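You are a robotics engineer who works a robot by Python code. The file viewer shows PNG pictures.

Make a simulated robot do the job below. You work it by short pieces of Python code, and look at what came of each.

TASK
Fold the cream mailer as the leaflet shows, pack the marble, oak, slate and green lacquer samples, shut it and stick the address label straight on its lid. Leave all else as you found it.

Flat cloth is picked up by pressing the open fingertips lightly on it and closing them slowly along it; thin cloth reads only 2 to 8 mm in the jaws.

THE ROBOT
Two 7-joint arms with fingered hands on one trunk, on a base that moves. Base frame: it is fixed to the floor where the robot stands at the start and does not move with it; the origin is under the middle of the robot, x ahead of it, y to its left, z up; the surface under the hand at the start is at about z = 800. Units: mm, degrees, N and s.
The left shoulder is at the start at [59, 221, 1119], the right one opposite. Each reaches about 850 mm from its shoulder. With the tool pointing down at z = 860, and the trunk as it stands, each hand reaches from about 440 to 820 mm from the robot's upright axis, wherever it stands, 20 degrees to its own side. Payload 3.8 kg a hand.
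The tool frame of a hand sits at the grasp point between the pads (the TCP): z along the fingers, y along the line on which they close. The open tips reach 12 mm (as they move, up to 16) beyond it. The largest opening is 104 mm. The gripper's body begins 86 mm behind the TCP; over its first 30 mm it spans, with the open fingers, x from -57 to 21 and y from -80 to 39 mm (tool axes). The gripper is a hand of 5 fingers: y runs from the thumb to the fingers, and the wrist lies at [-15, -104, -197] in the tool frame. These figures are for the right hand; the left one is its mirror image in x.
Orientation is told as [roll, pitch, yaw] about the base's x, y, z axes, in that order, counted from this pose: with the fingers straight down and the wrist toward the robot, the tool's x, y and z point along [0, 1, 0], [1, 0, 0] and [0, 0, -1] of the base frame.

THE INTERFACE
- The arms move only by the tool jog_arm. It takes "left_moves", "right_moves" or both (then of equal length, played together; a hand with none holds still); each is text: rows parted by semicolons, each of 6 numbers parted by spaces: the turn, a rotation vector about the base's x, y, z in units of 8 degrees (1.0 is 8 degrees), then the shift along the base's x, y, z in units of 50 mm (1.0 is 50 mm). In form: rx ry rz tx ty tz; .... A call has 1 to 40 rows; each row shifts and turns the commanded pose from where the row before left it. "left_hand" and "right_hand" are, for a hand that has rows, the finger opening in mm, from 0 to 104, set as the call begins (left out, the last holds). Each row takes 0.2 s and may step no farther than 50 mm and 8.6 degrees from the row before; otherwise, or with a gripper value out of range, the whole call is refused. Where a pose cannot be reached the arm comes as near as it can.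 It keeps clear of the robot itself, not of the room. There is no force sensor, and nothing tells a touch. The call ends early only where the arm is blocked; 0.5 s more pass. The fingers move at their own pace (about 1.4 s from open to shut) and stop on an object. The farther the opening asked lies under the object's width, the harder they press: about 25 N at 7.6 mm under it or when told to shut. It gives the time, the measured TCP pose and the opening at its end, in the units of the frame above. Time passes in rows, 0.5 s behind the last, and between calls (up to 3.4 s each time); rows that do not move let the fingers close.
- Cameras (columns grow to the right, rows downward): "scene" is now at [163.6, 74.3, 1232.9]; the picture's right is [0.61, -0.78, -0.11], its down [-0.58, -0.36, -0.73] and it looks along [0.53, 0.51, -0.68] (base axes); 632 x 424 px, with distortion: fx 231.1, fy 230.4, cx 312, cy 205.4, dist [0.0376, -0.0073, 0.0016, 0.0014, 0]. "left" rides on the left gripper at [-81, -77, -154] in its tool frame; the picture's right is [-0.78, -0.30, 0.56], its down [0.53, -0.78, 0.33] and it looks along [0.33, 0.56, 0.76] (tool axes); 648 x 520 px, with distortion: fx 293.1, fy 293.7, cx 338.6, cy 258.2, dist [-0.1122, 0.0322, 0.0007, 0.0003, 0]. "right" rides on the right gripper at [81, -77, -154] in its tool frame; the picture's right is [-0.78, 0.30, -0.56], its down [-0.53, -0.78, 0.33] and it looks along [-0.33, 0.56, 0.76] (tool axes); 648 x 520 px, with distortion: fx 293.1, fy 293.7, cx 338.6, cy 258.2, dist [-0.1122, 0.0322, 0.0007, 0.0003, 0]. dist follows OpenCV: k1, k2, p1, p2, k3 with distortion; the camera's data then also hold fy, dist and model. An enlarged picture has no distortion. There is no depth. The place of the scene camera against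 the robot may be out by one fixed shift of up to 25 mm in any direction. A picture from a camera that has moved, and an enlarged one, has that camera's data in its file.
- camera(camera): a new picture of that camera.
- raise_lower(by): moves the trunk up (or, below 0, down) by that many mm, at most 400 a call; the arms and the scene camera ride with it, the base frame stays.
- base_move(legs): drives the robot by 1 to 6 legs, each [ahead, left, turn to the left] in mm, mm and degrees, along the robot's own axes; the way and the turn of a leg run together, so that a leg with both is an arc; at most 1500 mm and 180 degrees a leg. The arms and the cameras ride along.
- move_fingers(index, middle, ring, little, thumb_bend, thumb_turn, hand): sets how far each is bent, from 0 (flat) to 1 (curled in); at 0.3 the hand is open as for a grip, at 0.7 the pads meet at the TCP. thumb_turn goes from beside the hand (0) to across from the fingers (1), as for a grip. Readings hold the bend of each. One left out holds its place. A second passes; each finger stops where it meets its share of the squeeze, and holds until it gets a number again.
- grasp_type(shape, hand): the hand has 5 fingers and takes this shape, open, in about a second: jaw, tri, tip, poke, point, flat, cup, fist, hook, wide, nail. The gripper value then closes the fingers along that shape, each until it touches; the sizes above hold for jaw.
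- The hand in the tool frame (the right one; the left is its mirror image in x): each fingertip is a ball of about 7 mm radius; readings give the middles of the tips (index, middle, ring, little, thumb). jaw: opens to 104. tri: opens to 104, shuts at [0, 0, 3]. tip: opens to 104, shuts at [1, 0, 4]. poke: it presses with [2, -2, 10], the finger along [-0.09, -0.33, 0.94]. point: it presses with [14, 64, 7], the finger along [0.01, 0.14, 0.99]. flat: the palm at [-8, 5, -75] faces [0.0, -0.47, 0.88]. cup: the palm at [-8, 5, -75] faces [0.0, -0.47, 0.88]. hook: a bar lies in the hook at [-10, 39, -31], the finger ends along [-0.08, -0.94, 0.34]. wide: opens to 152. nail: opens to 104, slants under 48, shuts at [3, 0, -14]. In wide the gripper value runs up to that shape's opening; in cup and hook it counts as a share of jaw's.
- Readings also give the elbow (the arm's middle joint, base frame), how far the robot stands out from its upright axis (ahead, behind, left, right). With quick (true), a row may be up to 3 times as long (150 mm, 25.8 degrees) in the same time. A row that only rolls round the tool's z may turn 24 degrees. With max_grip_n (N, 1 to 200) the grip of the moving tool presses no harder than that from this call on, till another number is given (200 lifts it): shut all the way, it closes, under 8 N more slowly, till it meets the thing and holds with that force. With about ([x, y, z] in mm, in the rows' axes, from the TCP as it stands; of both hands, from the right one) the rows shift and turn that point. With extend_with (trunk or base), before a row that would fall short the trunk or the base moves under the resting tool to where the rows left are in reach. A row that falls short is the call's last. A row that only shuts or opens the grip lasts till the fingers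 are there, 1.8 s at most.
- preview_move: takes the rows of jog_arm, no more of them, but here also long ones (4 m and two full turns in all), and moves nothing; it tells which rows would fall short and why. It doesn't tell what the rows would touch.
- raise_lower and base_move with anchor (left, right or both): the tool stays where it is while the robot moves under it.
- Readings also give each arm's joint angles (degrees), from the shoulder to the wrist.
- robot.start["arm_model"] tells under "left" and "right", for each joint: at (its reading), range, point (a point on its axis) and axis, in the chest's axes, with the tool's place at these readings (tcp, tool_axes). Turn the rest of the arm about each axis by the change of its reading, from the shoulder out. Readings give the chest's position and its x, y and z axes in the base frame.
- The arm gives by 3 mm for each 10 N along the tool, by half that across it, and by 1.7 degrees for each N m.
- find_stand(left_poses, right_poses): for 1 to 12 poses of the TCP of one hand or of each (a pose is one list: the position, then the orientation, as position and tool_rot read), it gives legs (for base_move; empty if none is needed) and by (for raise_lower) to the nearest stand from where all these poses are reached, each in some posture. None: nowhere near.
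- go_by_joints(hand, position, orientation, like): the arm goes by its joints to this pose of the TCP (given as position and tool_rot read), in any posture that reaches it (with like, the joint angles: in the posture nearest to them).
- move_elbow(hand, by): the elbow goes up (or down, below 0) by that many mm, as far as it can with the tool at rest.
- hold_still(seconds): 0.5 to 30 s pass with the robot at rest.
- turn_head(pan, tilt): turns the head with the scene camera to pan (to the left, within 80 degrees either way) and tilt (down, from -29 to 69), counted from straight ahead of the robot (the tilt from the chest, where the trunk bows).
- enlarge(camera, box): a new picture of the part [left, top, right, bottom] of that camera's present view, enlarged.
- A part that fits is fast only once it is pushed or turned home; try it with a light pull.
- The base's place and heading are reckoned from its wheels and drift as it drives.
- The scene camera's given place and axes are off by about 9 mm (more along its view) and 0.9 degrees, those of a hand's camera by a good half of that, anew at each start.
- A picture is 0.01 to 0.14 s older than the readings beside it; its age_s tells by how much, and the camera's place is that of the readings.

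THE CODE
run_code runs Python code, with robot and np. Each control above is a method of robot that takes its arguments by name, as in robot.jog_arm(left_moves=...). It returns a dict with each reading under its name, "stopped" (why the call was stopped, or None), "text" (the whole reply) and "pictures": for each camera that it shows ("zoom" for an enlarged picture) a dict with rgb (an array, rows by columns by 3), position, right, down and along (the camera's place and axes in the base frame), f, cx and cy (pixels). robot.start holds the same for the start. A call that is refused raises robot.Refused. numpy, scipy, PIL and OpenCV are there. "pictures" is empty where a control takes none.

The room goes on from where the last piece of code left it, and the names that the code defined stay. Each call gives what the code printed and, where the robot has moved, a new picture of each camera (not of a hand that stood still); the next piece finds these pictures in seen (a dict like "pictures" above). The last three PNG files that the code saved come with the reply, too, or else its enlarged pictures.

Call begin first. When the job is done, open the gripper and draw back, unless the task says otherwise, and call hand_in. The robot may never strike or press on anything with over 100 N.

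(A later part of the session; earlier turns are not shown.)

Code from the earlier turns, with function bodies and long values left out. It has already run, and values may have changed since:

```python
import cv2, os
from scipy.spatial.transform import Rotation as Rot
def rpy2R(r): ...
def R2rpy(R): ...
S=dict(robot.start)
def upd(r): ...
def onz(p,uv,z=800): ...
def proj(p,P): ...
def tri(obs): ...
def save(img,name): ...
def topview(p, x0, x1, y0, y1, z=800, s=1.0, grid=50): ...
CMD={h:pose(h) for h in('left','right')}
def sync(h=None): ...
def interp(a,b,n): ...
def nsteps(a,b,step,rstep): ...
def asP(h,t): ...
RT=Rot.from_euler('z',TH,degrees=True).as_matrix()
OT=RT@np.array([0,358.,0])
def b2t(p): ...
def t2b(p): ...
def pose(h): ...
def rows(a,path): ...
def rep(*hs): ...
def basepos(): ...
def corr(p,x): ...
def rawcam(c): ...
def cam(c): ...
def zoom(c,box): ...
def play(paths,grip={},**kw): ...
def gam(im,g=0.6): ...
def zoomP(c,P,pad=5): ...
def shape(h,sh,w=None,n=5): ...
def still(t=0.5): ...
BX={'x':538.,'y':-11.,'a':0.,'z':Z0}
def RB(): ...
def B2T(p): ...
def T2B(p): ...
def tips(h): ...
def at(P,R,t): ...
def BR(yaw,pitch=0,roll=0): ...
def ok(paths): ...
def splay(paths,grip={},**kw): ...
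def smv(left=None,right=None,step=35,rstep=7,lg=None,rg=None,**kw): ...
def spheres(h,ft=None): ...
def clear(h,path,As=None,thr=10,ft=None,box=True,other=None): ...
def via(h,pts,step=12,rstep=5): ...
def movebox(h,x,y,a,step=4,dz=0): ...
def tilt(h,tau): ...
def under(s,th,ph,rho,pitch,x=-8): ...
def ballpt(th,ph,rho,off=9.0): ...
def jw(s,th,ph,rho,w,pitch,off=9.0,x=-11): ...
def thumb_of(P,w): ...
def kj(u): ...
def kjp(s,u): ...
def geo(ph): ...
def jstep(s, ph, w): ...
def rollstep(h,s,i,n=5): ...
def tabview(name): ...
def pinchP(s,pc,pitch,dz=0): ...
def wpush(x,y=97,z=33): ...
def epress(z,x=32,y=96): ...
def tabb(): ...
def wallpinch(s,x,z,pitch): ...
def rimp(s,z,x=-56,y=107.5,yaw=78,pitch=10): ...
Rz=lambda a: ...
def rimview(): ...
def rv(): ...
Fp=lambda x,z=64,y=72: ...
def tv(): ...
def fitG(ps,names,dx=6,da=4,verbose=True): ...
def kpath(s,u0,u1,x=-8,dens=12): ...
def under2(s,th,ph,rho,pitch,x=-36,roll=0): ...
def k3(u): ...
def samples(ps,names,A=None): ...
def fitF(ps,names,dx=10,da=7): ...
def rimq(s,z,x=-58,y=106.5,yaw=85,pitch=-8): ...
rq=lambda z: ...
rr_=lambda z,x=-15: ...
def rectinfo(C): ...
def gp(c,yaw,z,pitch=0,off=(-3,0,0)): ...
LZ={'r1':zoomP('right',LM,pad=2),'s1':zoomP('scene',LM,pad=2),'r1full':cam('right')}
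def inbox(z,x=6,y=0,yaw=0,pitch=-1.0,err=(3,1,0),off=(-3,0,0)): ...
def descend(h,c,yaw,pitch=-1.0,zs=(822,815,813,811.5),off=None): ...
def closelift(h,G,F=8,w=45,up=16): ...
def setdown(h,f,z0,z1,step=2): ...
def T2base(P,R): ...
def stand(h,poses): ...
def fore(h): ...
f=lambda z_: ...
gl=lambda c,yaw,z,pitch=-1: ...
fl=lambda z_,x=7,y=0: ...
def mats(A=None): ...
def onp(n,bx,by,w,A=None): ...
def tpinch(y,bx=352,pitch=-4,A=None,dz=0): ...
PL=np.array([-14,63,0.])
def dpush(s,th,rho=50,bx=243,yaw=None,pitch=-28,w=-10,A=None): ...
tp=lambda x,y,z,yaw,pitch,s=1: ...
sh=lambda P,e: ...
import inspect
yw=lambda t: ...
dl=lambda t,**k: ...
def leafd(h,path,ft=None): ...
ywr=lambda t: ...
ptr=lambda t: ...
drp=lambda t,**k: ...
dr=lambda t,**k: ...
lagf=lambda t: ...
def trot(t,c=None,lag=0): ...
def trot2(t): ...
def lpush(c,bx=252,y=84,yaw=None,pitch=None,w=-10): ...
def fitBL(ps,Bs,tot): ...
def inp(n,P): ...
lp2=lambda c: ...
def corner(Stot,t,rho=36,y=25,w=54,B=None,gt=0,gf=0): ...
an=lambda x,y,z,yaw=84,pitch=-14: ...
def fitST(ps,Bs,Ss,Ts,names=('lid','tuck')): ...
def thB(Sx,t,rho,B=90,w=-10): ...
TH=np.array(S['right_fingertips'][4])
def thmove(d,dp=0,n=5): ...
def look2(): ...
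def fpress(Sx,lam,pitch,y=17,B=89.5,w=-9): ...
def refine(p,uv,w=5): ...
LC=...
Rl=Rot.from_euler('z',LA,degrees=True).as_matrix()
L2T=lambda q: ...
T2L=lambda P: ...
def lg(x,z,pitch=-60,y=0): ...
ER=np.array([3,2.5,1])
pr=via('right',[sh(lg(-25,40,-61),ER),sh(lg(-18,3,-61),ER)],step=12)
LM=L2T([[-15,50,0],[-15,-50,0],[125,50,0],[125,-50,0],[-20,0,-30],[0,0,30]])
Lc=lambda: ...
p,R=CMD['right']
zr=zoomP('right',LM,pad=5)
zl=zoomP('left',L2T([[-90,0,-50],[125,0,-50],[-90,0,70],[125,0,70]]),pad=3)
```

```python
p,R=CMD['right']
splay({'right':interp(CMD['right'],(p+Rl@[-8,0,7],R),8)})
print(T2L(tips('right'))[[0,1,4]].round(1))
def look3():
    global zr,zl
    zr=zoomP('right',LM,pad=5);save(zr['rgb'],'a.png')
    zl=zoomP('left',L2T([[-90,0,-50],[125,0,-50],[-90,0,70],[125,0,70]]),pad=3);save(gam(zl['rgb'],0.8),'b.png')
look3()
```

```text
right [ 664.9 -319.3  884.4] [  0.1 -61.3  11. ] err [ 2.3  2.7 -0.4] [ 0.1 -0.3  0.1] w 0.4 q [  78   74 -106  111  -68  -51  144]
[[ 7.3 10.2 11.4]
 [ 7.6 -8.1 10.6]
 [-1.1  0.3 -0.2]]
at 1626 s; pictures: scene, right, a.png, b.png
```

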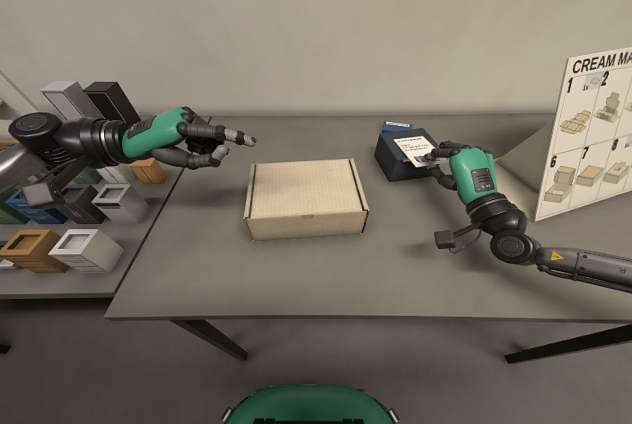

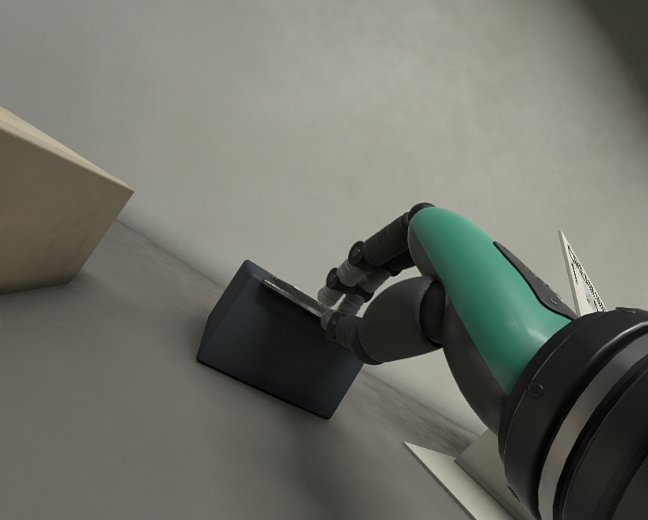

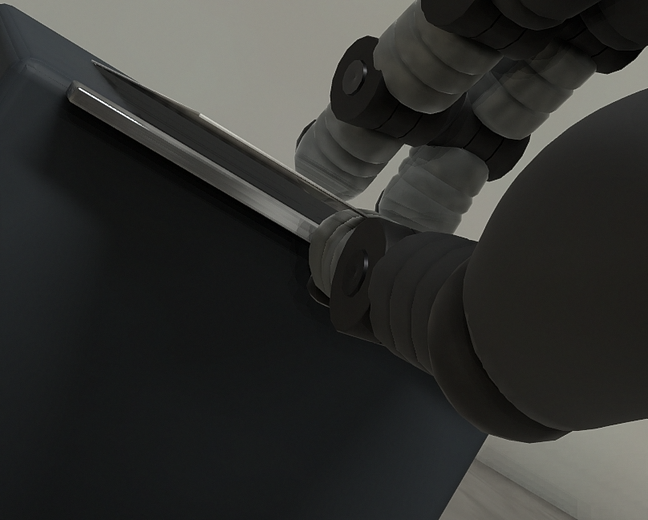

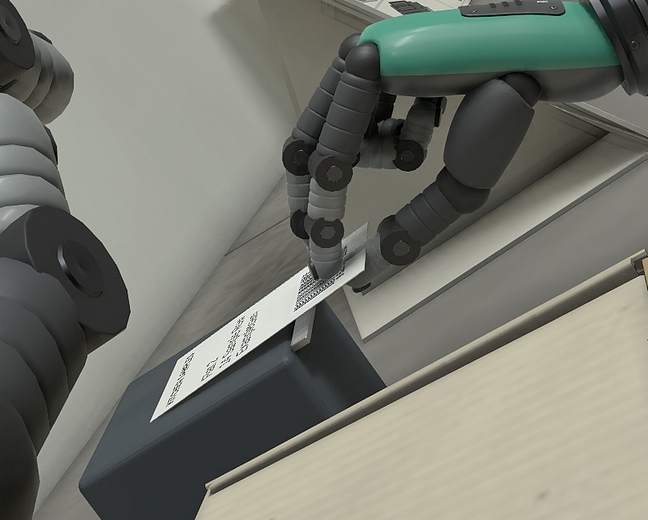

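```python
pr=via('right',[sh(lg(2,35,-68),ER),sh(lg(-5,80,-74),ER)],step=5,rstep=2)
ok({'right':pr})
splay({'right':pr});fore('right')
p,R=pose('right')
LM2=np.array([p+R@np.array(q) for q in([50,0,-10],[-50,0,-10],[50,-50,115],[-50,-50,115],[50,40,115],[-50,40,115])])
zr=zoomP('right',LM2,pad=5);save(zr['rgb'],'a.png')
zl=zoomP('left',LM2,pad=10);save(gam(zl['rgb'],0.8),'b.png')
zs=zoomP('scene',LM2,pad=5);save(zs['rgb'],'c.png')
print(np.array(S['right_fingertips'])[[0,1,4]])
```

```text
right [ 654.6 -321.4  955.2] [ -1.1 -74.   12.1] err [ 2.1  2.6 -0.6] [-0.3 -0.1  0. ] w 0.0 q [  77   77 -103  115  -76  -59  146]
elbow [ 219. -549. 1080.] wrist [ 444. -378.  910.] {'lid': 242, 'tuck': 245, 'DL': 432, 'DR': 245}
[[ 9.2  4.   2.8]
 [-8.6  3.4  3.4]
 [ 0.2 -8.3  1.6]]
at 1630 s; pictures: scene, right, a.png, b.png, c.png
```

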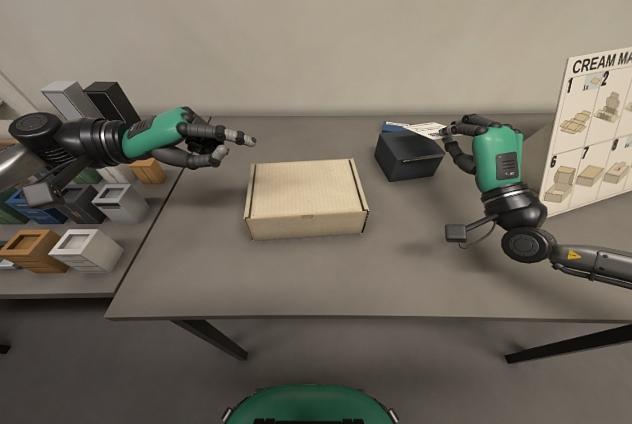

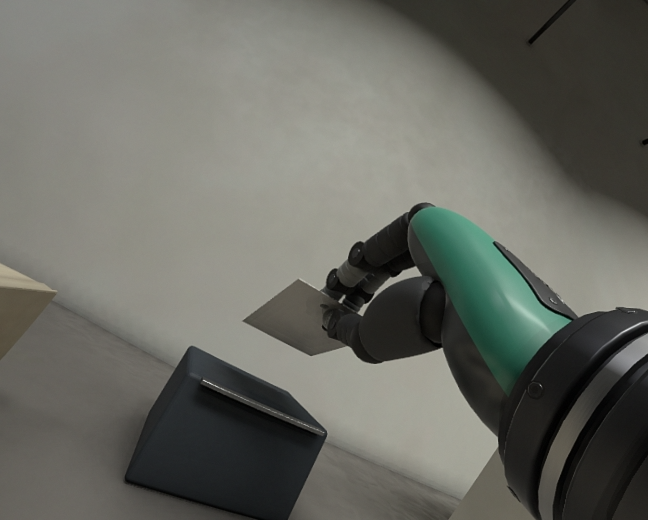

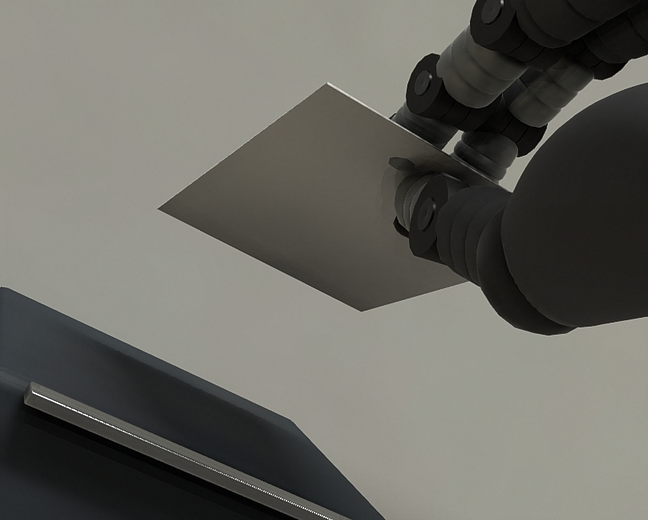

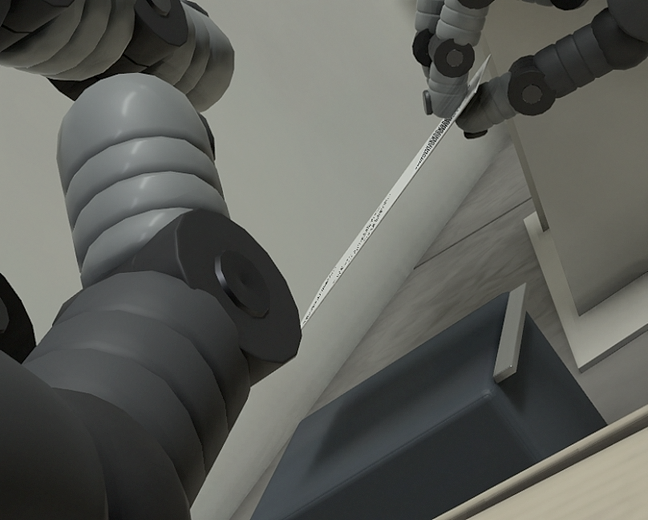

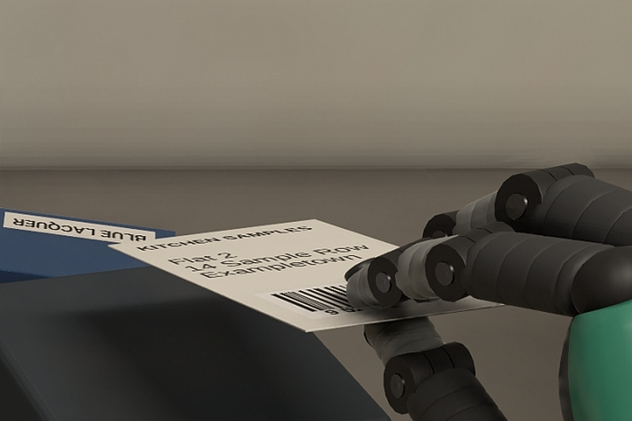

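```python
from scipy.optimize import least_squares
LQ=dict(FL=[0,38.1,0],BL=[113,38.1,0],BR=[113,-38.1,0],FR=[0,-38.1,0])
def labfit(obs,x0):
    def f(x):
        R_=Rot.from_rotvec(x[3:]).as_matrix();r=[]
        for pic,d,w in obs:
            P=np.array([LQ[k] for k in d])@R_.T+x[:3]
            dist=np.linalg.norm(P-pic['position'],axis=1)[:,None]
            r.append(((proj(pic,P)-np.array(list(d.values())))*dist/pic['f']*w).ravel())
        return np.concatenate(r)
    s=least_squares(f,x0);R_=Rot.from_rotvec(s.x[3:]).as_matrix()
    print('label',s.x[:3].round(1),Rot.from_matrix(R_).as_euler('xyz',degrees=True).round(1),'res',np.abs(s.fun).max().round(2))
    return s.x[:3],R_
o_r=(zr,dict(FL=(327,83),BL=(159,209),BR=(362,311)),1);o_s=(zs,dict(BL=(110,244),BR=(316,219),FL=(307,332),FR=(503,305)),0.5)
x0=np.r_[p-[10,0,0],0,0.3,0.19]
labfit([o_r],x0);labfit([o_s],x0);Pl,Rlab=labfit([o_r,o_s],x0)
p,R=pose('right');GP=R.T@(Pl-p);GR=R.T@Rlab;print(GP,GR)
print((tips('right')[[0,1,4]]-Pl)@Rlab)
zb=zoomP('scene',B2T([[-85,120,0],[-85,-120,0],[85,120,80],[85,-120,80]]),pad=2);save(zb['rgb'],'a.png')
zbl=zoomP('left',B2T([[-85,120,70],[-85,-120,70],[85,120,80],[85,-120,80]]),pad=2);save(zbl['rgb'],'b.png')
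```

```text
label [ 650.1 -324.1  959.5] [-1.3 19.8  9.6] res 0.0
label [ 700.9 -351.4  919.2] [-0.8 16.4 10.4] res 2.28
label [ 648.5 -321.6  955.5] [ 0.6 18.   8.8] res 8.29
[ 0.9 -1.4 -5.9] [[-0.  1. -0.]
 [-0.  0.  1.]
 [ 1.  0.  0.]]
[[ 8.2  8.7  5.4]
 [ 9.5 -9.   5.3]
 [ 7.8 -0.6 -6.6]]
at 1630 s; pictures: a.png, b.png
```

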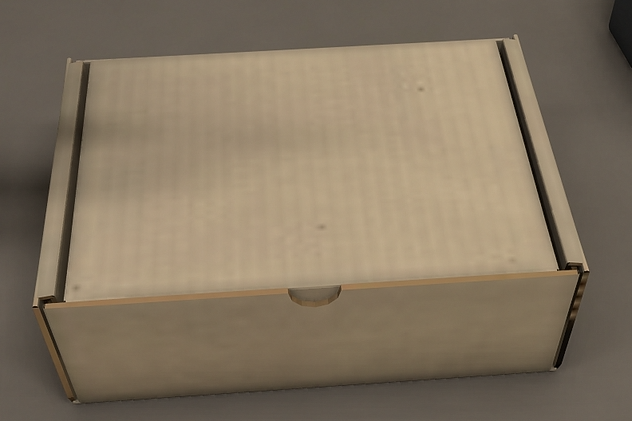

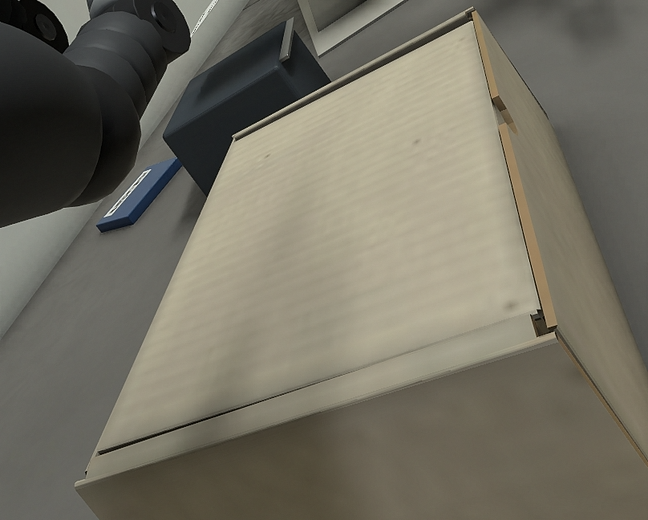

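```python
np.set_printoptions(precision=2,suppress=True)
o_s=(zs,dict(BL=(110,244),BR=(316,219),FL=(307,332)),0.5)
Pl,Rlab=labfit([o_r,o_s],x0)
print(proj(zs,np.array(list(LQ.values()))@Rlab.T+Pl))
p,R=pose('right');GP=R.T@(Pl-p);GR=R.T@Rlab;print(GP,GR)
print((tips('right')[[0,1,4]]-Pl)@Rlab)
LD={'BL':((91,60),(98,454)),'BR':((497,39),(234,141)),'FL':((64,301),(539,310)),'FR':((557,270),(473,21))}
for k,(a,b) in LD.items():
    P,e=tri([(zb,a),(zbl,b)]);print(k,P,T2B(P),np.round(e,1),T2B(onz(zb,[a],879))[0])
```

```text
label [ 646.1 -323.4  957.9] [-1.1 19.1  9.7] res 1.26
[[312.75 328.01]
 [113.49 242.89]
 [322.17 217.65]
 [563.77 295.79]]
[-0.35  0.23 -9.15] [[-0.02  1.    0.01]
 [-0.05 -0.01  1.  ]
 [ 1.    0.02  0.06]]
[[11.53  9.75  4.49]
 [12.52 -8.03  3.8 ]
 [11.19  0.83 -7.92]]
BL [664.88  59.28 879.84] [ 71.5  103.1   75.66] [0.1 0.1] [ 72.41 103.3   74.82]
BR [ 678.99 -143.34  881.13] [  70.02 -100.01   76.95] [0.1 0.1] [  72.49 -100.72   74.82]
FL [516.96  47.59 878.57] [-76.88 102.79  74.39] [0.7 0.7] [-78.02 102.72  74.82]
FR [ 532.1  -153.43  878.28] [-77.21 -98.79  74.1 ] [0.2 0.2] [-77.99 -98.49  74.82]
at 1630 s; pictures: none, as the robot has not moved
```

```python
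BX.update(x=601.3,y=-49.0,a=4.25)
LID=np.array([598.5,-47.5,879.3]);Rd=Rot.from_euler('z',4.25,degrees=True).as_matrix()
D2T=lambda q: LID+np.array(q,float)@Rd.T
T2D=lambda P: (np.array(P,float)-LID)@Rd
YT=-19.
def handfor(E,tau,yaw=0,roll=0):
    Rlb=Rd@Rot.from_euler('xyz',[roll,tau,yaw],degrees=True).as_matrix()
    P=D2T(E)-Rlb@[113,0,0];Rh=Rlb@GR.T
    return (P-Rh@GP,Rh)
def lpt(x,y,z,yaw=70,pitch=-12): return at(D2T([x,y,z]),Rd@rpy2R([0,pitch,-yaw]),PL)
pl=via('left',[lpt(20,100,110,75,-30),lpt(45,70,60)],step=20)
clear('left',pl,thr=25);splay({'left':pl})
H1=handfor([56.5,YT,26],22);print(H1[0],R2rpy(H1[1]))
pr=via('right',[(np.array([620,-230,965.]),CMD['right'][1]),(H1[0]+[0,-40,15],H1[1]),H1],step=12,rstep=3)
clear('right',pr,thr=25)
lab=[(p_+R_@GP+ (R_@GR)@[113,0,0]) for p_,R_ in pr];print(np.array(lab)[::4])
H2=handfor([56.5,YT,0],22)
ok({'right':pr+[H2,(H2[0]+[-5,0,-20],H2[1]),(H2[0]+[-45,0,-20],H2[1])]})
```

```text
clear left {}
left [627.22  87.92 926.5 ] [ -0.3 -12.2 -66. ] err [1.58 0.34 0.3 ] [-0.3   0.19 -0.31] w 0.0 q [ 72  57 -59  99 103 -57 -35]
[560.28 -68.86 944.46] [  2.5  -71.14   2.81]
clear right {}
[[ 745.64 -297.44  922.53]
 [ 731.17 -255.66  926.61]
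 [ 716.69 -213.88  930.68]
 [ 696.68 -176.69  927.22]
 [ 676.53 -139.48  923.76]
 [ 656.25 -102.26  920.3 ]
 [ 656.25  -62.26  905.3 ]]
at 1632 s; pictures: scene, left
```

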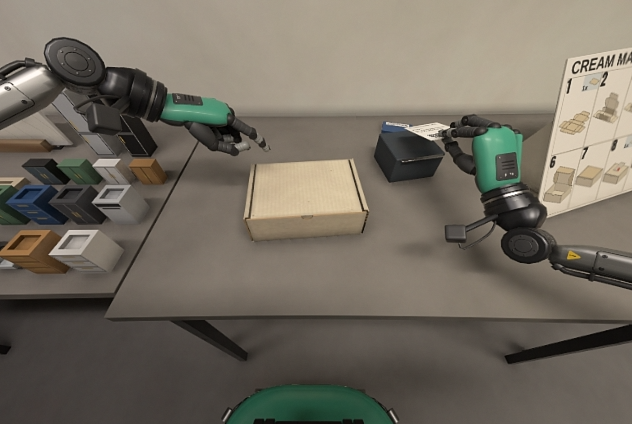

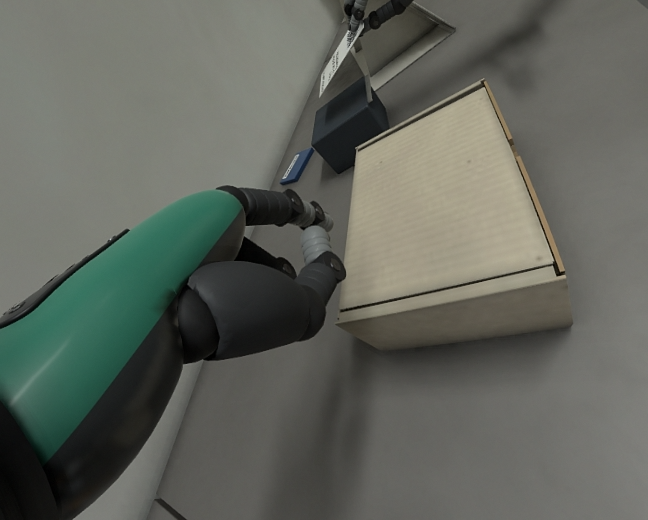

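```python
splay({'right':pr});fore('right')
def labpts():
    p,R=pose('right');return np.array(list(LQ.values()))@(R@GR).T+p+R@GP
def look4(pad=8):
    global zr,zl,zs
    X=np.r_[labpts(),D2T([[60,YT+45,0],[60,YT-45,0],[-70,YT+45,0],[-70,YT-45,0]])]
    zr=zoomP('right',X,pad=pad);zl=zoomP('left',X,pad=pad);zs=zoomP('scene',X,pad=pad)
    for z,n in((zr,'a.png'),(zl,'b.png'),(zs,'c.png')):
        save(z['rgb'],n);print(n,{k:tuple(np.round(u).astype(int).tolist()) for k,u in zip(LQ,proj(z,labpts()))})
look4();print(T2D(labpts()))
```

```text
right [561.32 -66.48 943.3 ] [  2.  -71.    3.3] err [ 1.03  2.39 -1.16] [-0.17  0.14  0.02] w 0.0 q [  68   36 -103  125  -58  -93   99]
elbow [ 349. -422.  980.] wrist [ 343. -101.  909.] {'lid': 188, 'tuck': 188, 'DL': 236, 'DR': 200}
a.png {'FL': (311, 23), 'BL': (163, 131), 'BR': (344, 223), 'FR': (550, 167)}
b.png {'FL': (357, 180), 'BL': (98, 450), 'BR': (113, 311), 'FR': (328, 38)}
c.png {'FL': (180, 168), 'BL': (182, 57), 'BR': (391, 47), 'FR': (443, 153)}
[[-47.07  21.41  67.09]
 [ 57.59  21.33  24.49]
 [ 57.62 -54.87  24.7 ]
 [-47.04 -54.79  67.3 ]]
at 1637 s; pictures: scene, right, a.png, b.png, c.png
```

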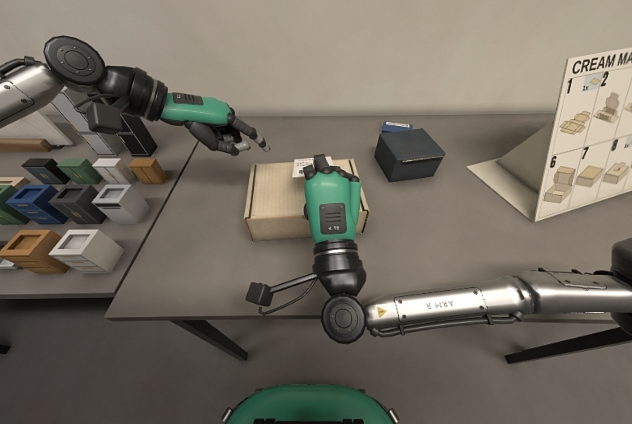

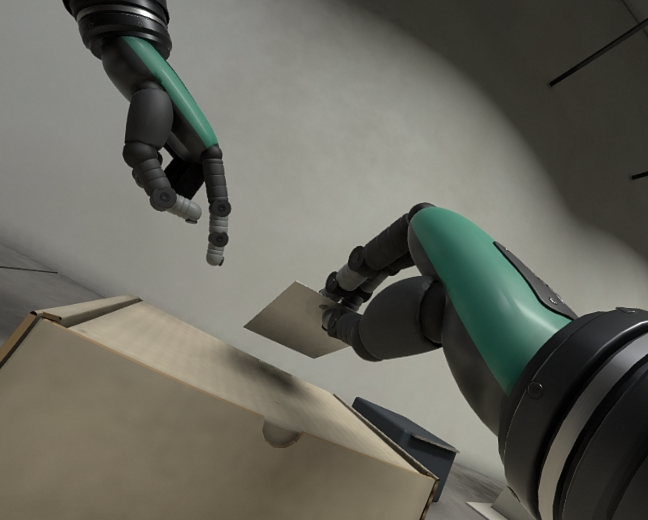

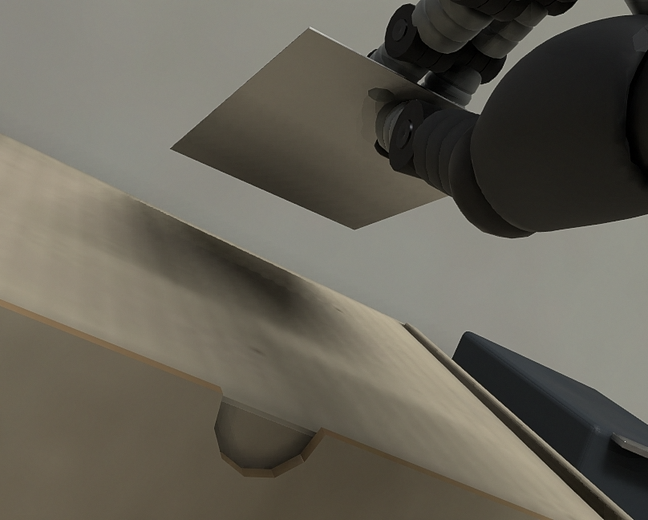

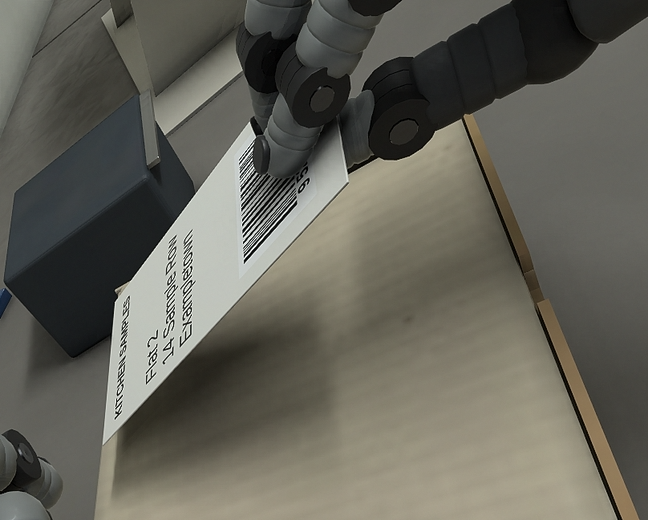

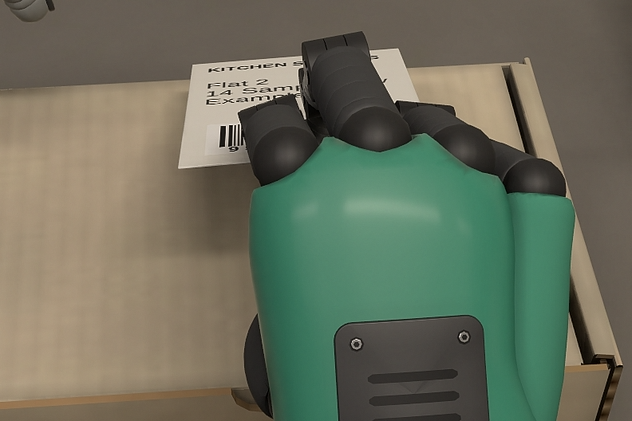

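```python
def refit(r_,l_,s_):
    global GP,GR
    p,R=pose('right');x0=np.r_[p+R@GP,Rot.from_matrix(R@GR).as_rotvec()]
    obs=[(zr,r_,1),(zl,l_,1),(zs,s_,1)];obs=[o for o in obs if o[1]]
    Pl,Rlab=labfit(obs,x0);GP=R.T@(Pl-p);GR=R.T@Rlab
    print(T2D(labpts()),Rot.from_matrix(Rd.T@Rlab).as_euler('xyz',degrees=True))
    for k in('FL','BL','BR'):
        o=[(z,d[k]) for z,d,_ in obs if k in d]
        if len(o)>1: P,e=tri(o);print(k,T2D(P),np.round(e,1))
refit(dict(FL=(310,27),BL=(171,149),BR=(354,229)),dict(FL=(349,181),BL=(104,444),BR=(113,302)),dict(FL=(178,168),BL=(191,64),BR=(399,48)))
print('lid BR corner',T2D(tri([(zr,(404,323)),(zs,(503,64))])[0]))
print('notch',T2D(tri([(zr,(221,388)),(zl,(538,302)),(zs,(231,390))])[0]))
H=handfor([56.5,YT,26],22);print(H[0],R2rpy(H[1]))
```

```text
label [553.6 -68.  948. ] [-3.3 23.8  2.2] res 1.25
[[-45.76  20.93  66.74]
 [ 57.56  17.23  21.15]
 [ 56.6  -58.86  25.12]
 [-46.73 -55.16  70.71]] [-3.27 23.8  -2.05]
FL [-45.91  21.2   66.7 ] [0.5 1.  1. ]
BL [57.07 16.9  21.43] [1.3 0.7 1.4]
BR [ 56.92 -58.59  25.  ] [0.7 1.1 0.9]
lid BR corner [  72.7  -103.32    0.62]
notch [-75.24   9.79  -1.16]
[559.54 -68.15 943.21] [ 12.04 -72.57  -5.47]
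at 1637 s; pictures: none, as the robot has not moved
```

```python
ER=pose('right')[0]-CMD['right'][0]
splay({'right':via('right',[sh(handfor([56.5,YT,20],22.5),ER),sh(handfor([56.5,YT,9],22.5),ER)],step=3,rstep=1)})
look4();print(T2D(labpts()));print(np.array(S['right_fingertips'])[[0,1,4]])
```

```text
right [562.33 -68.18 927.  ] [ 11.3 -72.2  -4.9] err [ 3.48  2.33 -1.22] [-0.15 -0.11 -0.14] w 0.0 q [  66   35 -104  122  -61  -94  105]
a.png {'FL': (286, 28), 'BL': (113, 173), 'BR': (340, 272), 'FR': (585, 184)}
b.png {'FL': (365, 197), 'BL': (88, 466), 'BR': (101, 314), 'FR': (332, 38)}
c.png {'FL': (183, 187), 'BL': (184, 66), 'BR': (401, 55), 'FR': (455, 173)}
[[-45.37  18.9   52.07]
 [ 59.1   18.52   9.  ]
 [ 58.91 -57.68   9.22]
 [-45.56 -57.3   52.28]]
[[ 8.   3.2  4.3]
 [-7.6  4.5  3.7]
 [-0.2 -8.7  2.8]]
at 1639 s; pictures: scene, right, a.png, b.png, c.png
```

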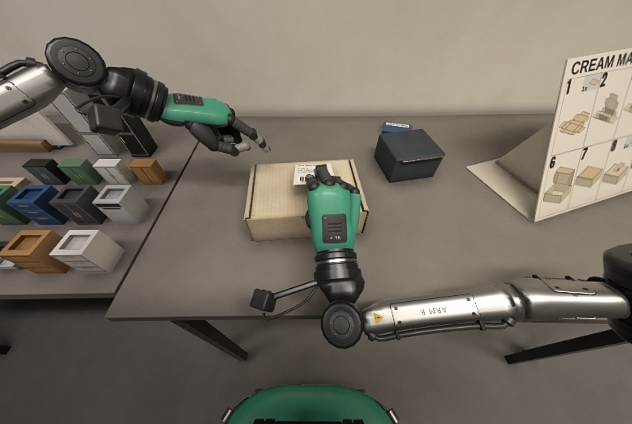

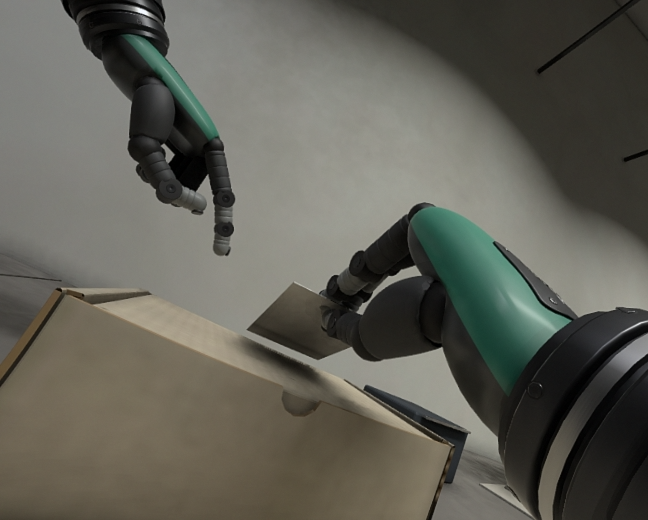

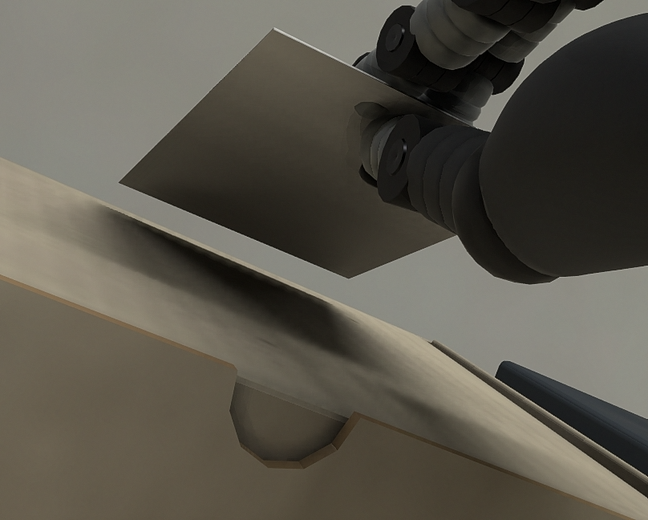

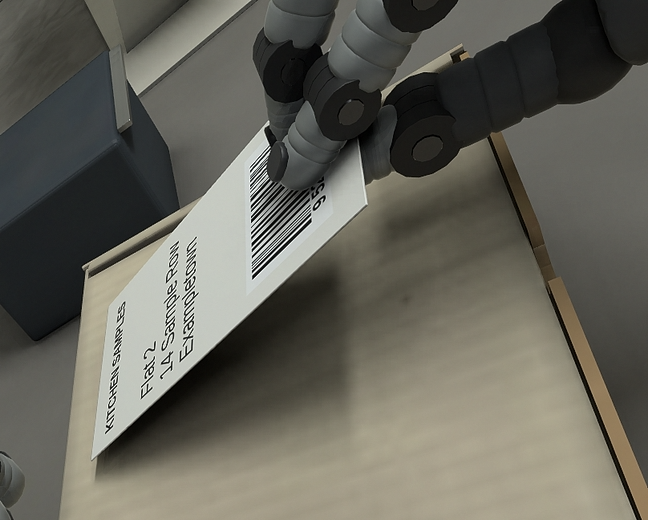

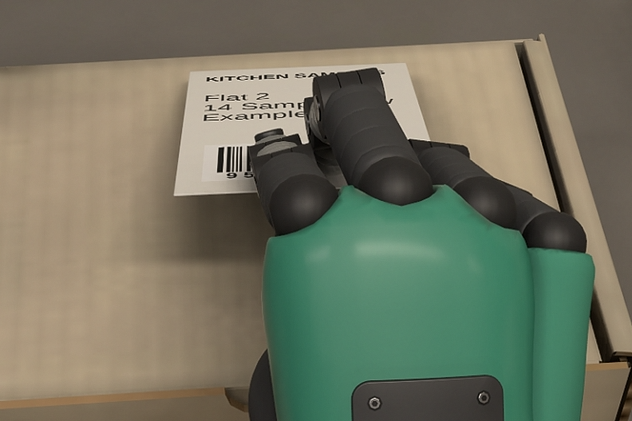

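```python
GP0,GR0=GP.copy(),GR.copy()
refit(dict(FL=(274,28),BL=(119,182),BR=(349,278)),dict(FL=(367,205),BL=(92,460),BR=(109,308)),dict(FL=(174,194),BL=(190,72),BR=(406,63)))
print(GP0,GP,np.degrees(Rot.from_matrix(GR0.T@GR).as_rotvec()))
p,R=pose('right');print((tips('right')[[0,1,4]]-(p+R@GP))@(R@GR))
print({k:S[k] for k in S if 'right' in k and 'bend' in k})
```

```text
label [552.6 -68.  930.9] [-1.  22.6  1.7] res 0.98
[[-45.83  21.05  50.98]
 [ 58.37  16.36   7.5 ]
 [ 55.47 -59.77   8.76]
 [-48.72 -55.08  52.24]] [-1.03 22.63 -2.58]
FL [-45.84  21.16  50.91] [0.1 0.7 0.7]
BL [57.86 16.04  7.74] [0.3 0.6 0.4]
BR [ 55.39 -59.3    8.83] [0.3 0.3 0.4]
[-0.77  1.95 -8.89] [  1.43   0.76 -10.35] [ 0.05  0.25 -2.19]
[[13.73  7.67  4.05]
 [14.43 -7.97  4.58]
 [14.01  0.01 -8.3 ]]
{'right_bend': [0.7, 0.71, 1.0, 1.0, 0.7, 1.0]}
at 1639 s; pictures: none, as the robot has not moved
```

```python
ER=pose('right')[0]-CMD['right'][0]
splay({'right':via('right',[sh(handfor([56.5,YT,7],22),ER)],step=2,rstep=1)},max_grip_n=4)
look4();print(T2D(labpts()));print(np.array(S['right_fingertips'])[[0,1,4]])
```

```text
right [561.7  -68.81 925.  ] [ 13.9 -72.8  -5.5] err [ 3.66  3.31 -1.04] [-0.26 -0.09 -0.31] w 0.0 q [  66   37 -105  121  -63  -92  108]
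a.png {'FL': (264, 29), 'BL': (104, 187), 'BR': (342, 287), 'FR': (584, 188)}
b.png {'FL': (377, 203), 'BL': (90, 469), 'BR': (103, 315), 'FR': (341, 40)}
c.png {'FL': (175, 194), 'BL': (177, 64), 'BR': (402, 53), 'FR': (455, 179)}
[[-47.82  20.13  49.32]
 [ 57.    19.38   7.13]
 [ 56.59 -56.82   7.47]
 [-48.23 -56.06  49.67]]
[[ 9.2  3.7  4.1]
 [-8.7  3.8  4.3]
 [-0.2 -8.7  2.8]]
at 1640 s; pictures: scene, a.png, b.png, c.png
```

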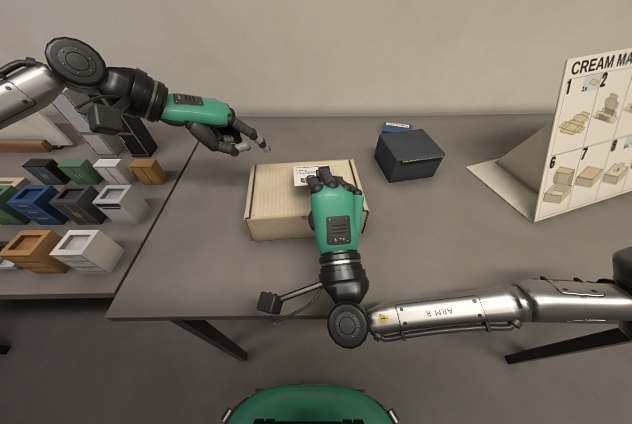

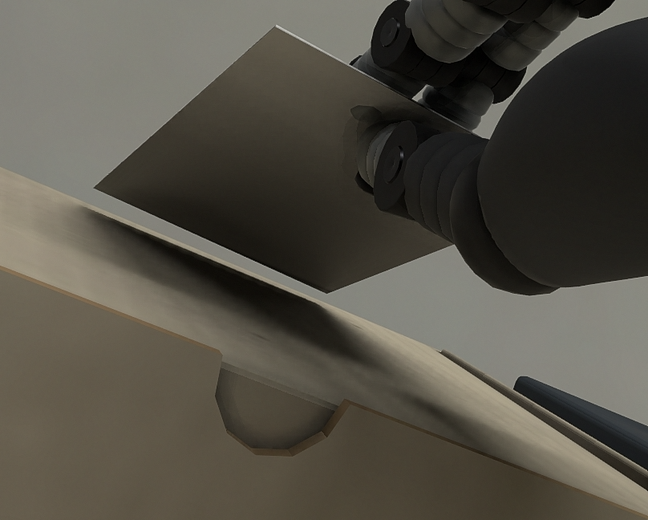

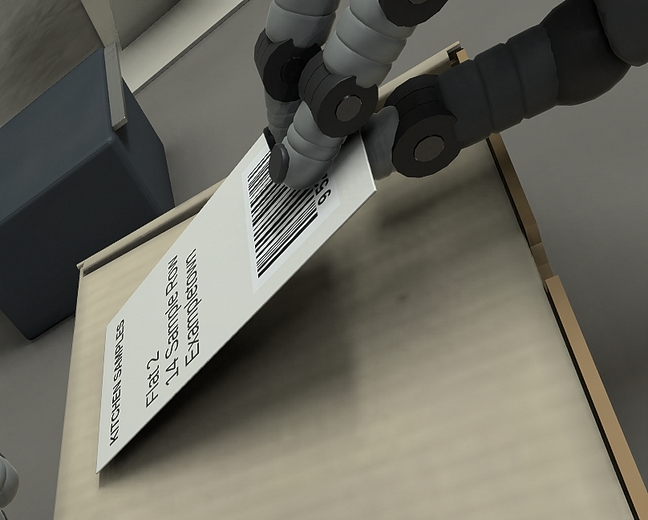

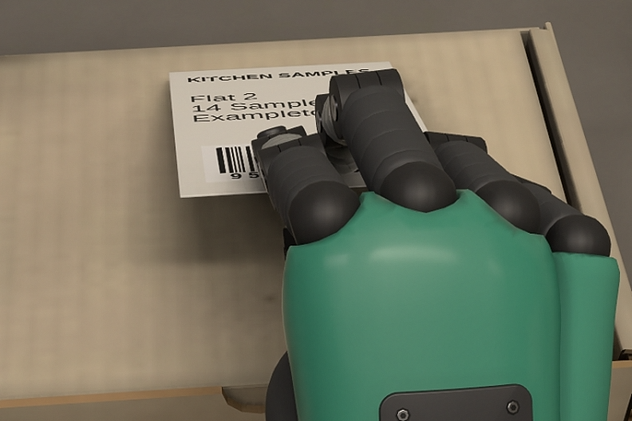

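```python
GP0,GR0=GP.copy(),GR.copy()
refit(dict(FL=(277,26),BL=(94,187),BR=(327,293)),dict(FL=(376,190),BL=(97,472),BR=(107,324)),dict(FL=(179,197),BL=(169,72),BR=(391,62)))
print(GP0,GP,np.degrees(Rot.from_matrix(GR0.T@GR).as_rotvec()))
p,R=pose('right');print((tips('right')[[0,1,4]]-(p+R@GP))@(R@GR));print(T2D(tips('right')[4]))
```

```text
label [551.8 -70.4 929.1] [ 1.6 23.2  6.3] res 1.07
[[-49.22  18.66  50.79]
 [ 54.6   22.33   6.32]
 [ 56.47 -53.83   4.41]
 [-47.35 -57.5   48.87]] [ 1.57 23.17  2.03]
FL [-49.14  18.6   50.61] [0.2 0.9 0.9]
BL [54.17 22.13  6.53] [0.3 0.5 0.3]
BR [ 55.98 -53.26   4.69] [0.6 0.8 0.4]
[  1.43   0.76 -10.35] [  0.02   1.07 -10.8 ] [0.91 1.27 2.24]
[[14.02  9.8   4.52]
 [15.15 -8.06  4.15]
 [14.59  0.77 -8.2 ]]
[-38.13 -18.07  36.57]
at 1640 s; pictures: none, as the robot has not moved
```

```python
def ony(z,uvs,y):
    a=T2D(onz(z,uvs,900));c=T2D(z['position']);d=a-c
    return c+d*((y-c[1])/d[:,1])[:,None]
print(T2D(zl['position']))
print('IP face',ony(zl,[(430,147)],-9))
print('tip',proj(zl,tips('right')[4:5]))
print('axis',ony(zl,[(490,105),(545,85),(590,58)],-18))
sp=spheres('right')['thumb'];p,R=pose('right');print(np.c_[T2D(sp[:,:3]@R.T+p),sp[:,3]])
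im=zr['rgb'].copy()
for q in np.c_[sp[:,:3]@R.T+p,sp[:,3]][-5:]:
    uv=proj(zr,q[None,:3])[0];r_=q[3]*zr['f']/np.linalg.norm(q[:3]-zr['position']);cv2.circle(im,(int(uv[0]),int(uv[1])),int(r_),(255,0,0),1)
save(gam(im,0.7),'a.png')
```

```text
[-63.93 195.58 168.12]
IP face [[-60.19  -9.    36.99]]
tip [[336.23 176.23]]
axis [[-74.42 -18.    33.84]
 [-85.7  -18.    31.64]
 [-94.89 -18.    32.42]]
[[-141.45  -24.69   42.31   14.  ]
 [-126.3   -23.37   36.57   15.  ]
 [-111.15  -22.06   30.84   16.  ]
 [ -94.84  -20.64   24.66   11.  ]
 [ -80.66  -20.     27.64   10.25]
 [ -66.48  -19.35   30.62    9.5 ]
 [ -52.31  -18.71   33.59    8.75]
 [ -38.13  -18.07   36.57    8.  ]]
at 1640 s; pictures: a.png
```

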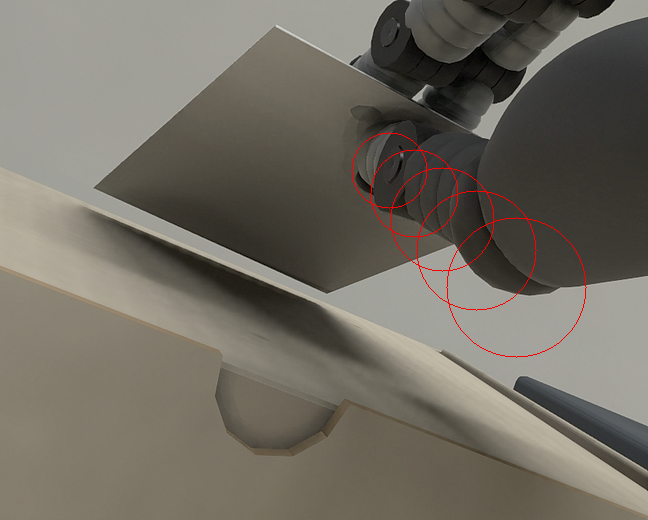

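```python
TT=np.array(S['right_fingertips'][4]);ER=pose('right')[0]-CMD['right'][0]
R0=Rd@Rot.from_euler('xz',[-0.8,-1.0],degrees=True).as_matrix()@Rd.T@CMD['right'][1]
def tpose(tau,dp,h=0,y=-18.7):
    t=np.radians(tau);q=[56-98.5*np.cos(t)-7.5*np.sin(t),y,98.5*np.sin(t)-7.5*np.cos(t)-0.7+h]
    return sh(at(D2T(q),Rd@Rot.from_rotvec([0,np.radians(dp),0]).as_matrix()@Rd.T@R0,TT),ER)
pr=[tpose(23.2,0,4),tpose(23.2,0,2),tpose(23.2,0,0)]+[tpose(23.2-9.2*k,6*k) for k in np.linspace(0,1,10)[1:]]
splay({'right':pr})
print(T2D(tips('right')[4]))
p,R=pose('right');Rlb=Rd@Rot.from_euler('y',14,degrees=True).as_matrix();GR=R.T@Rlb;GP=R.T@(D2T([56,YT,0])-Rlb@[113,0,0]-p)
look4()
```

```text
right [559.48 -68.5  903.8 ] [  9.5 -67.   -1.9] err [ 3.69  4.34 -1.49] [  7.95 -72.92   3.79] w 0.0 q [  66   37 -105  122  -58  -91  106]
[-32.03 -17.06  21.11]
a.png {'FL': (220, 59), 'BL': (67, 135), 'BR': (332, 261), 'FR': (598, 257)}
b.png {'FL': (447, 227), 'BL': (77, 475), 'BR': (88, 303), 'FR': (396, 42)}
c.png {'FL': (182, 262), 'BL': (177, 76), 'BR': (403, 65), 'FR': (458, 246)}
at 1643 s; pictures: scene, right, a.png, b.png, c.png
```

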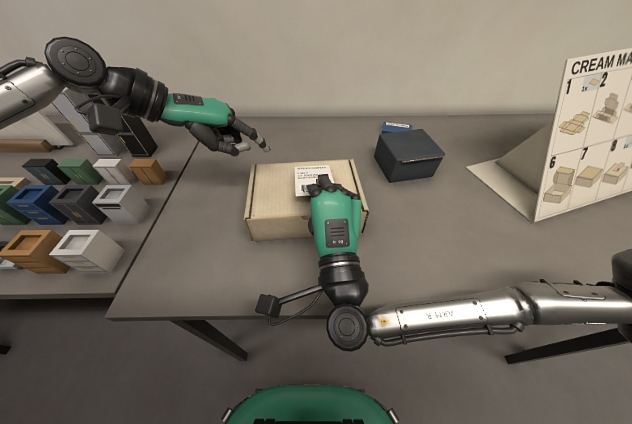

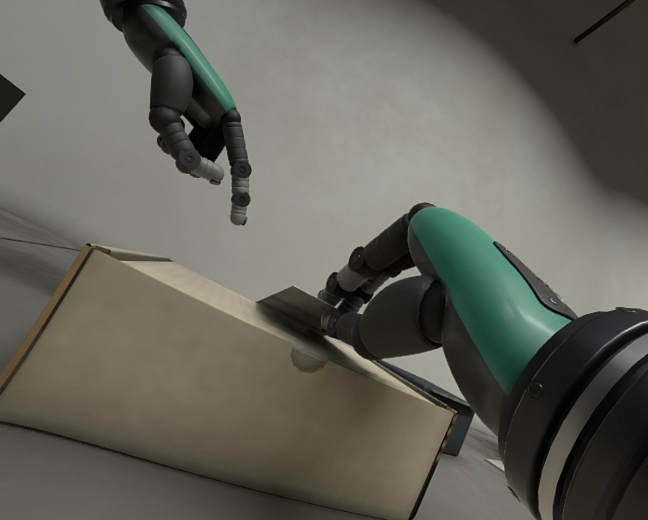

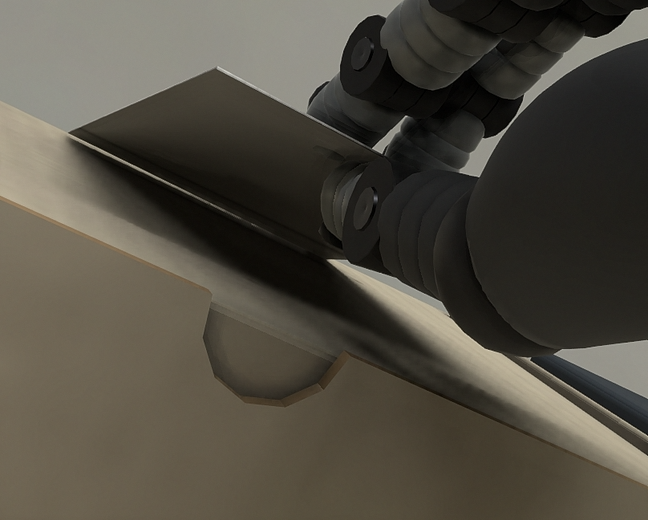

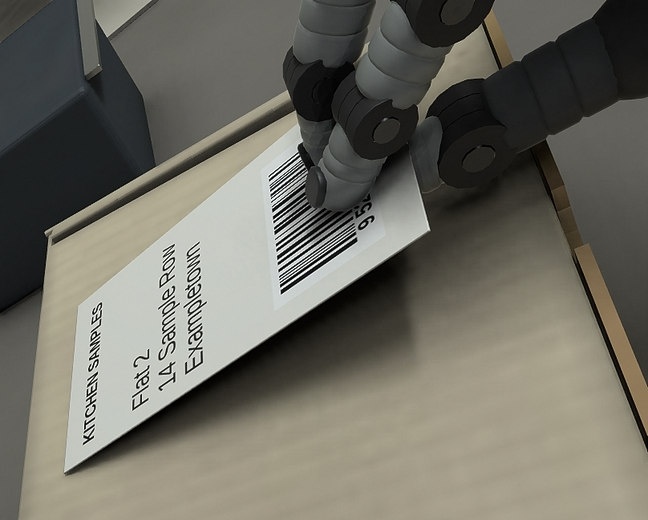

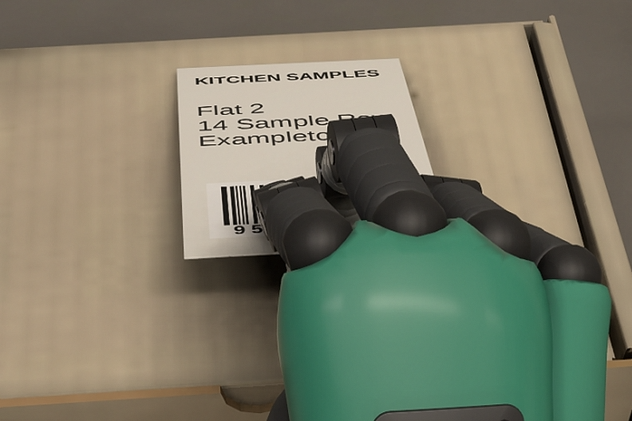

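```python
Rhand0=R0.copy()
R0=np.array([[0,1,0],[1,0,0],[0,0,-1.]])
import types,builtins
names=set()
def walk(co):
    import dis
    for i in dis.get_instructions(co):
        if i.opname=='LOAD_GLOBAL': names.add(i.argval)
    for c in co.co_consts:
        if isinstance(c,types.CodeType): walk(c)
for fn in (pose,sync,rep,tips,b2t,t2b,rpy2R,R2rpy,RB,BR,B2T,T2B,play,rows,ok,via,interp,nsteps,cam,rawcam,corr,zoom,zoomP,proj,onz,tri,upd,still,shape,basepos,smv,asP,clear,topview): walk(fn.__code__)
print([n for n in names if not hasattr(builtins,n) and not callable(globals().get(n))])
rep();print(T2D(tips('right')[4]))
p,R=pose('right');GR=R.T@Rlb;GP=R.T@(D2T([56,YT,0])-Rlb@[113,0,0]-p)
refit(dict(FL=(217,67),BL=(69,131)),dict(FL=(429,231),BL=(65,473),BR=(79,305)),dict(FL=(184,259),BL=(177,69),BR=(399,58)))
p,R=pose('right');print((tips('right')[[0,1,4]]-(p+R@GP))@(R@GR))
```

```text
['robot', 'np', 'BX', 'CMD', 'XC', 'OT', 'RT', 'TH', 'S', 'OBS', 'R0', 'cv2']
left [627.22  86.97 926.7 ] [ -0.1 -11.8 -66.1] err [ 1.58 -0.61  0.5 ] [ 0.14  0.17 -0.37] w 0.0 q [ 72  57 -59  99 102 -57 -34]
right [559.48 -68.5  903.8 ] [  9.5 -67.   -1.9] err [ 3.69  4.34 -1.49] [-0.11 -0.14  0.13] w 0.0 q [  66   37 -105  122  -58  -91  106]
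[-41.26 -17.7   15.4 ]
label [549.3 -71.1 905.6] [ 0.5 13.1  4.6] res 1.14
[[-50.95  18.24  26.63]
 [ 59.12  18.98   1.07]
 [ 59.48 -57.22   0.43]
 [-50.59 -57.96  25.99]] [ 0.49 13.07  0.39]
FL [-50.79  18.15  26.41] [0.3 1.  0.9]
BL [58.78 18.78  1.2 ] [0.3 0.6 0.4]
BR [ 58.49 -56.06   1.38] [0.3 0.3]
[[14.64 11.03  3.93]
 [15.79 -6.82  3.18]
 [11.74  2.02 -8.49]]
at 1643 s; pictures: none, as the robot has not moved
```

```python
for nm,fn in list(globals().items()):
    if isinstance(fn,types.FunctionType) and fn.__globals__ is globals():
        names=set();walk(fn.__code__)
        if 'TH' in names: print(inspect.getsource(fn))
print(TH,OT,RT)
```

```text
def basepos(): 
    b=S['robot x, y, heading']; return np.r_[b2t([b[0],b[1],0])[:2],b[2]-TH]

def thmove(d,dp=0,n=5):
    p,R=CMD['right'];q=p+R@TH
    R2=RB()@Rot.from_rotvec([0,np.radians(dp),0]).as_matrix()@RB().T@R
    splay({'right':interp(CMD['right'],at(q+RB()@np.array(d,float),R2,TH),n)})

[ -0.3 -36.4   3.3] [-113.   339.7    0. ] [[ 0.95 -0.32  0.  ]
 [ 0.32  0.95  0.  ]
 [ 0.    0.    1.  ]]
at 1643 s; pictures: none, as the robot has not moved
```

```python
TH=np.degrees(np.arctan2(RT[1,0],RT[0,0]));print(basepos())
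EL=pose('left')[0]-CMD['left'][0]
pl=via('left',[sh(lpt(47,10,42,74,-10),EL),sh(lpt(47,-19,22,76,-10),EL)],step=10)
clear('left',pl,thr=25)
splay({'left':pl});print(T2D(tips('left')[0]),T2D(tips('left')[4]))
def look5():
    global zr,zl,zs
    X=np.r_[D2T([[65,YT+45,0],[65,YT-45,0],[-65,YT+45,0],[-65,YT-45,0],[47,-19,50],[-60,YT+40,35]])]
    zr=zoomP('right',X,pad=8);zl=zoomP('left',X,pad=8);zs=zoomP('scene',X,pad=6)
    for z,n in((zr,'a.png'),(zl,'b.png'),(zs,'c.png')):
        save(z['rgb'],n);print(n,'ltip',proj(z,tips('left')[:1]).round())
look5()
```

```text
[ 77.61 -54.37  -0.2 ]
clear left {'index/lid': (15, 10)}
left [640.52   1.18 890.4 ] [ -0.3 -10.1 -71.9] err [1.45 0.23 0.54] [-0.19  0.25 -0.2 ] w 0.0 q [ 74  42 -65  91  96 -57 -34]
[ 46.75 -18.06  22.61] [34.08 17.22 42.61]
a.png ltip [[263. 150.]]
b.png ltip [[ 91. 295.]]
c.png ltip [[292.  99.]]
at 1646 s; pictures: scene, left, a.png, b.png, c.png
```

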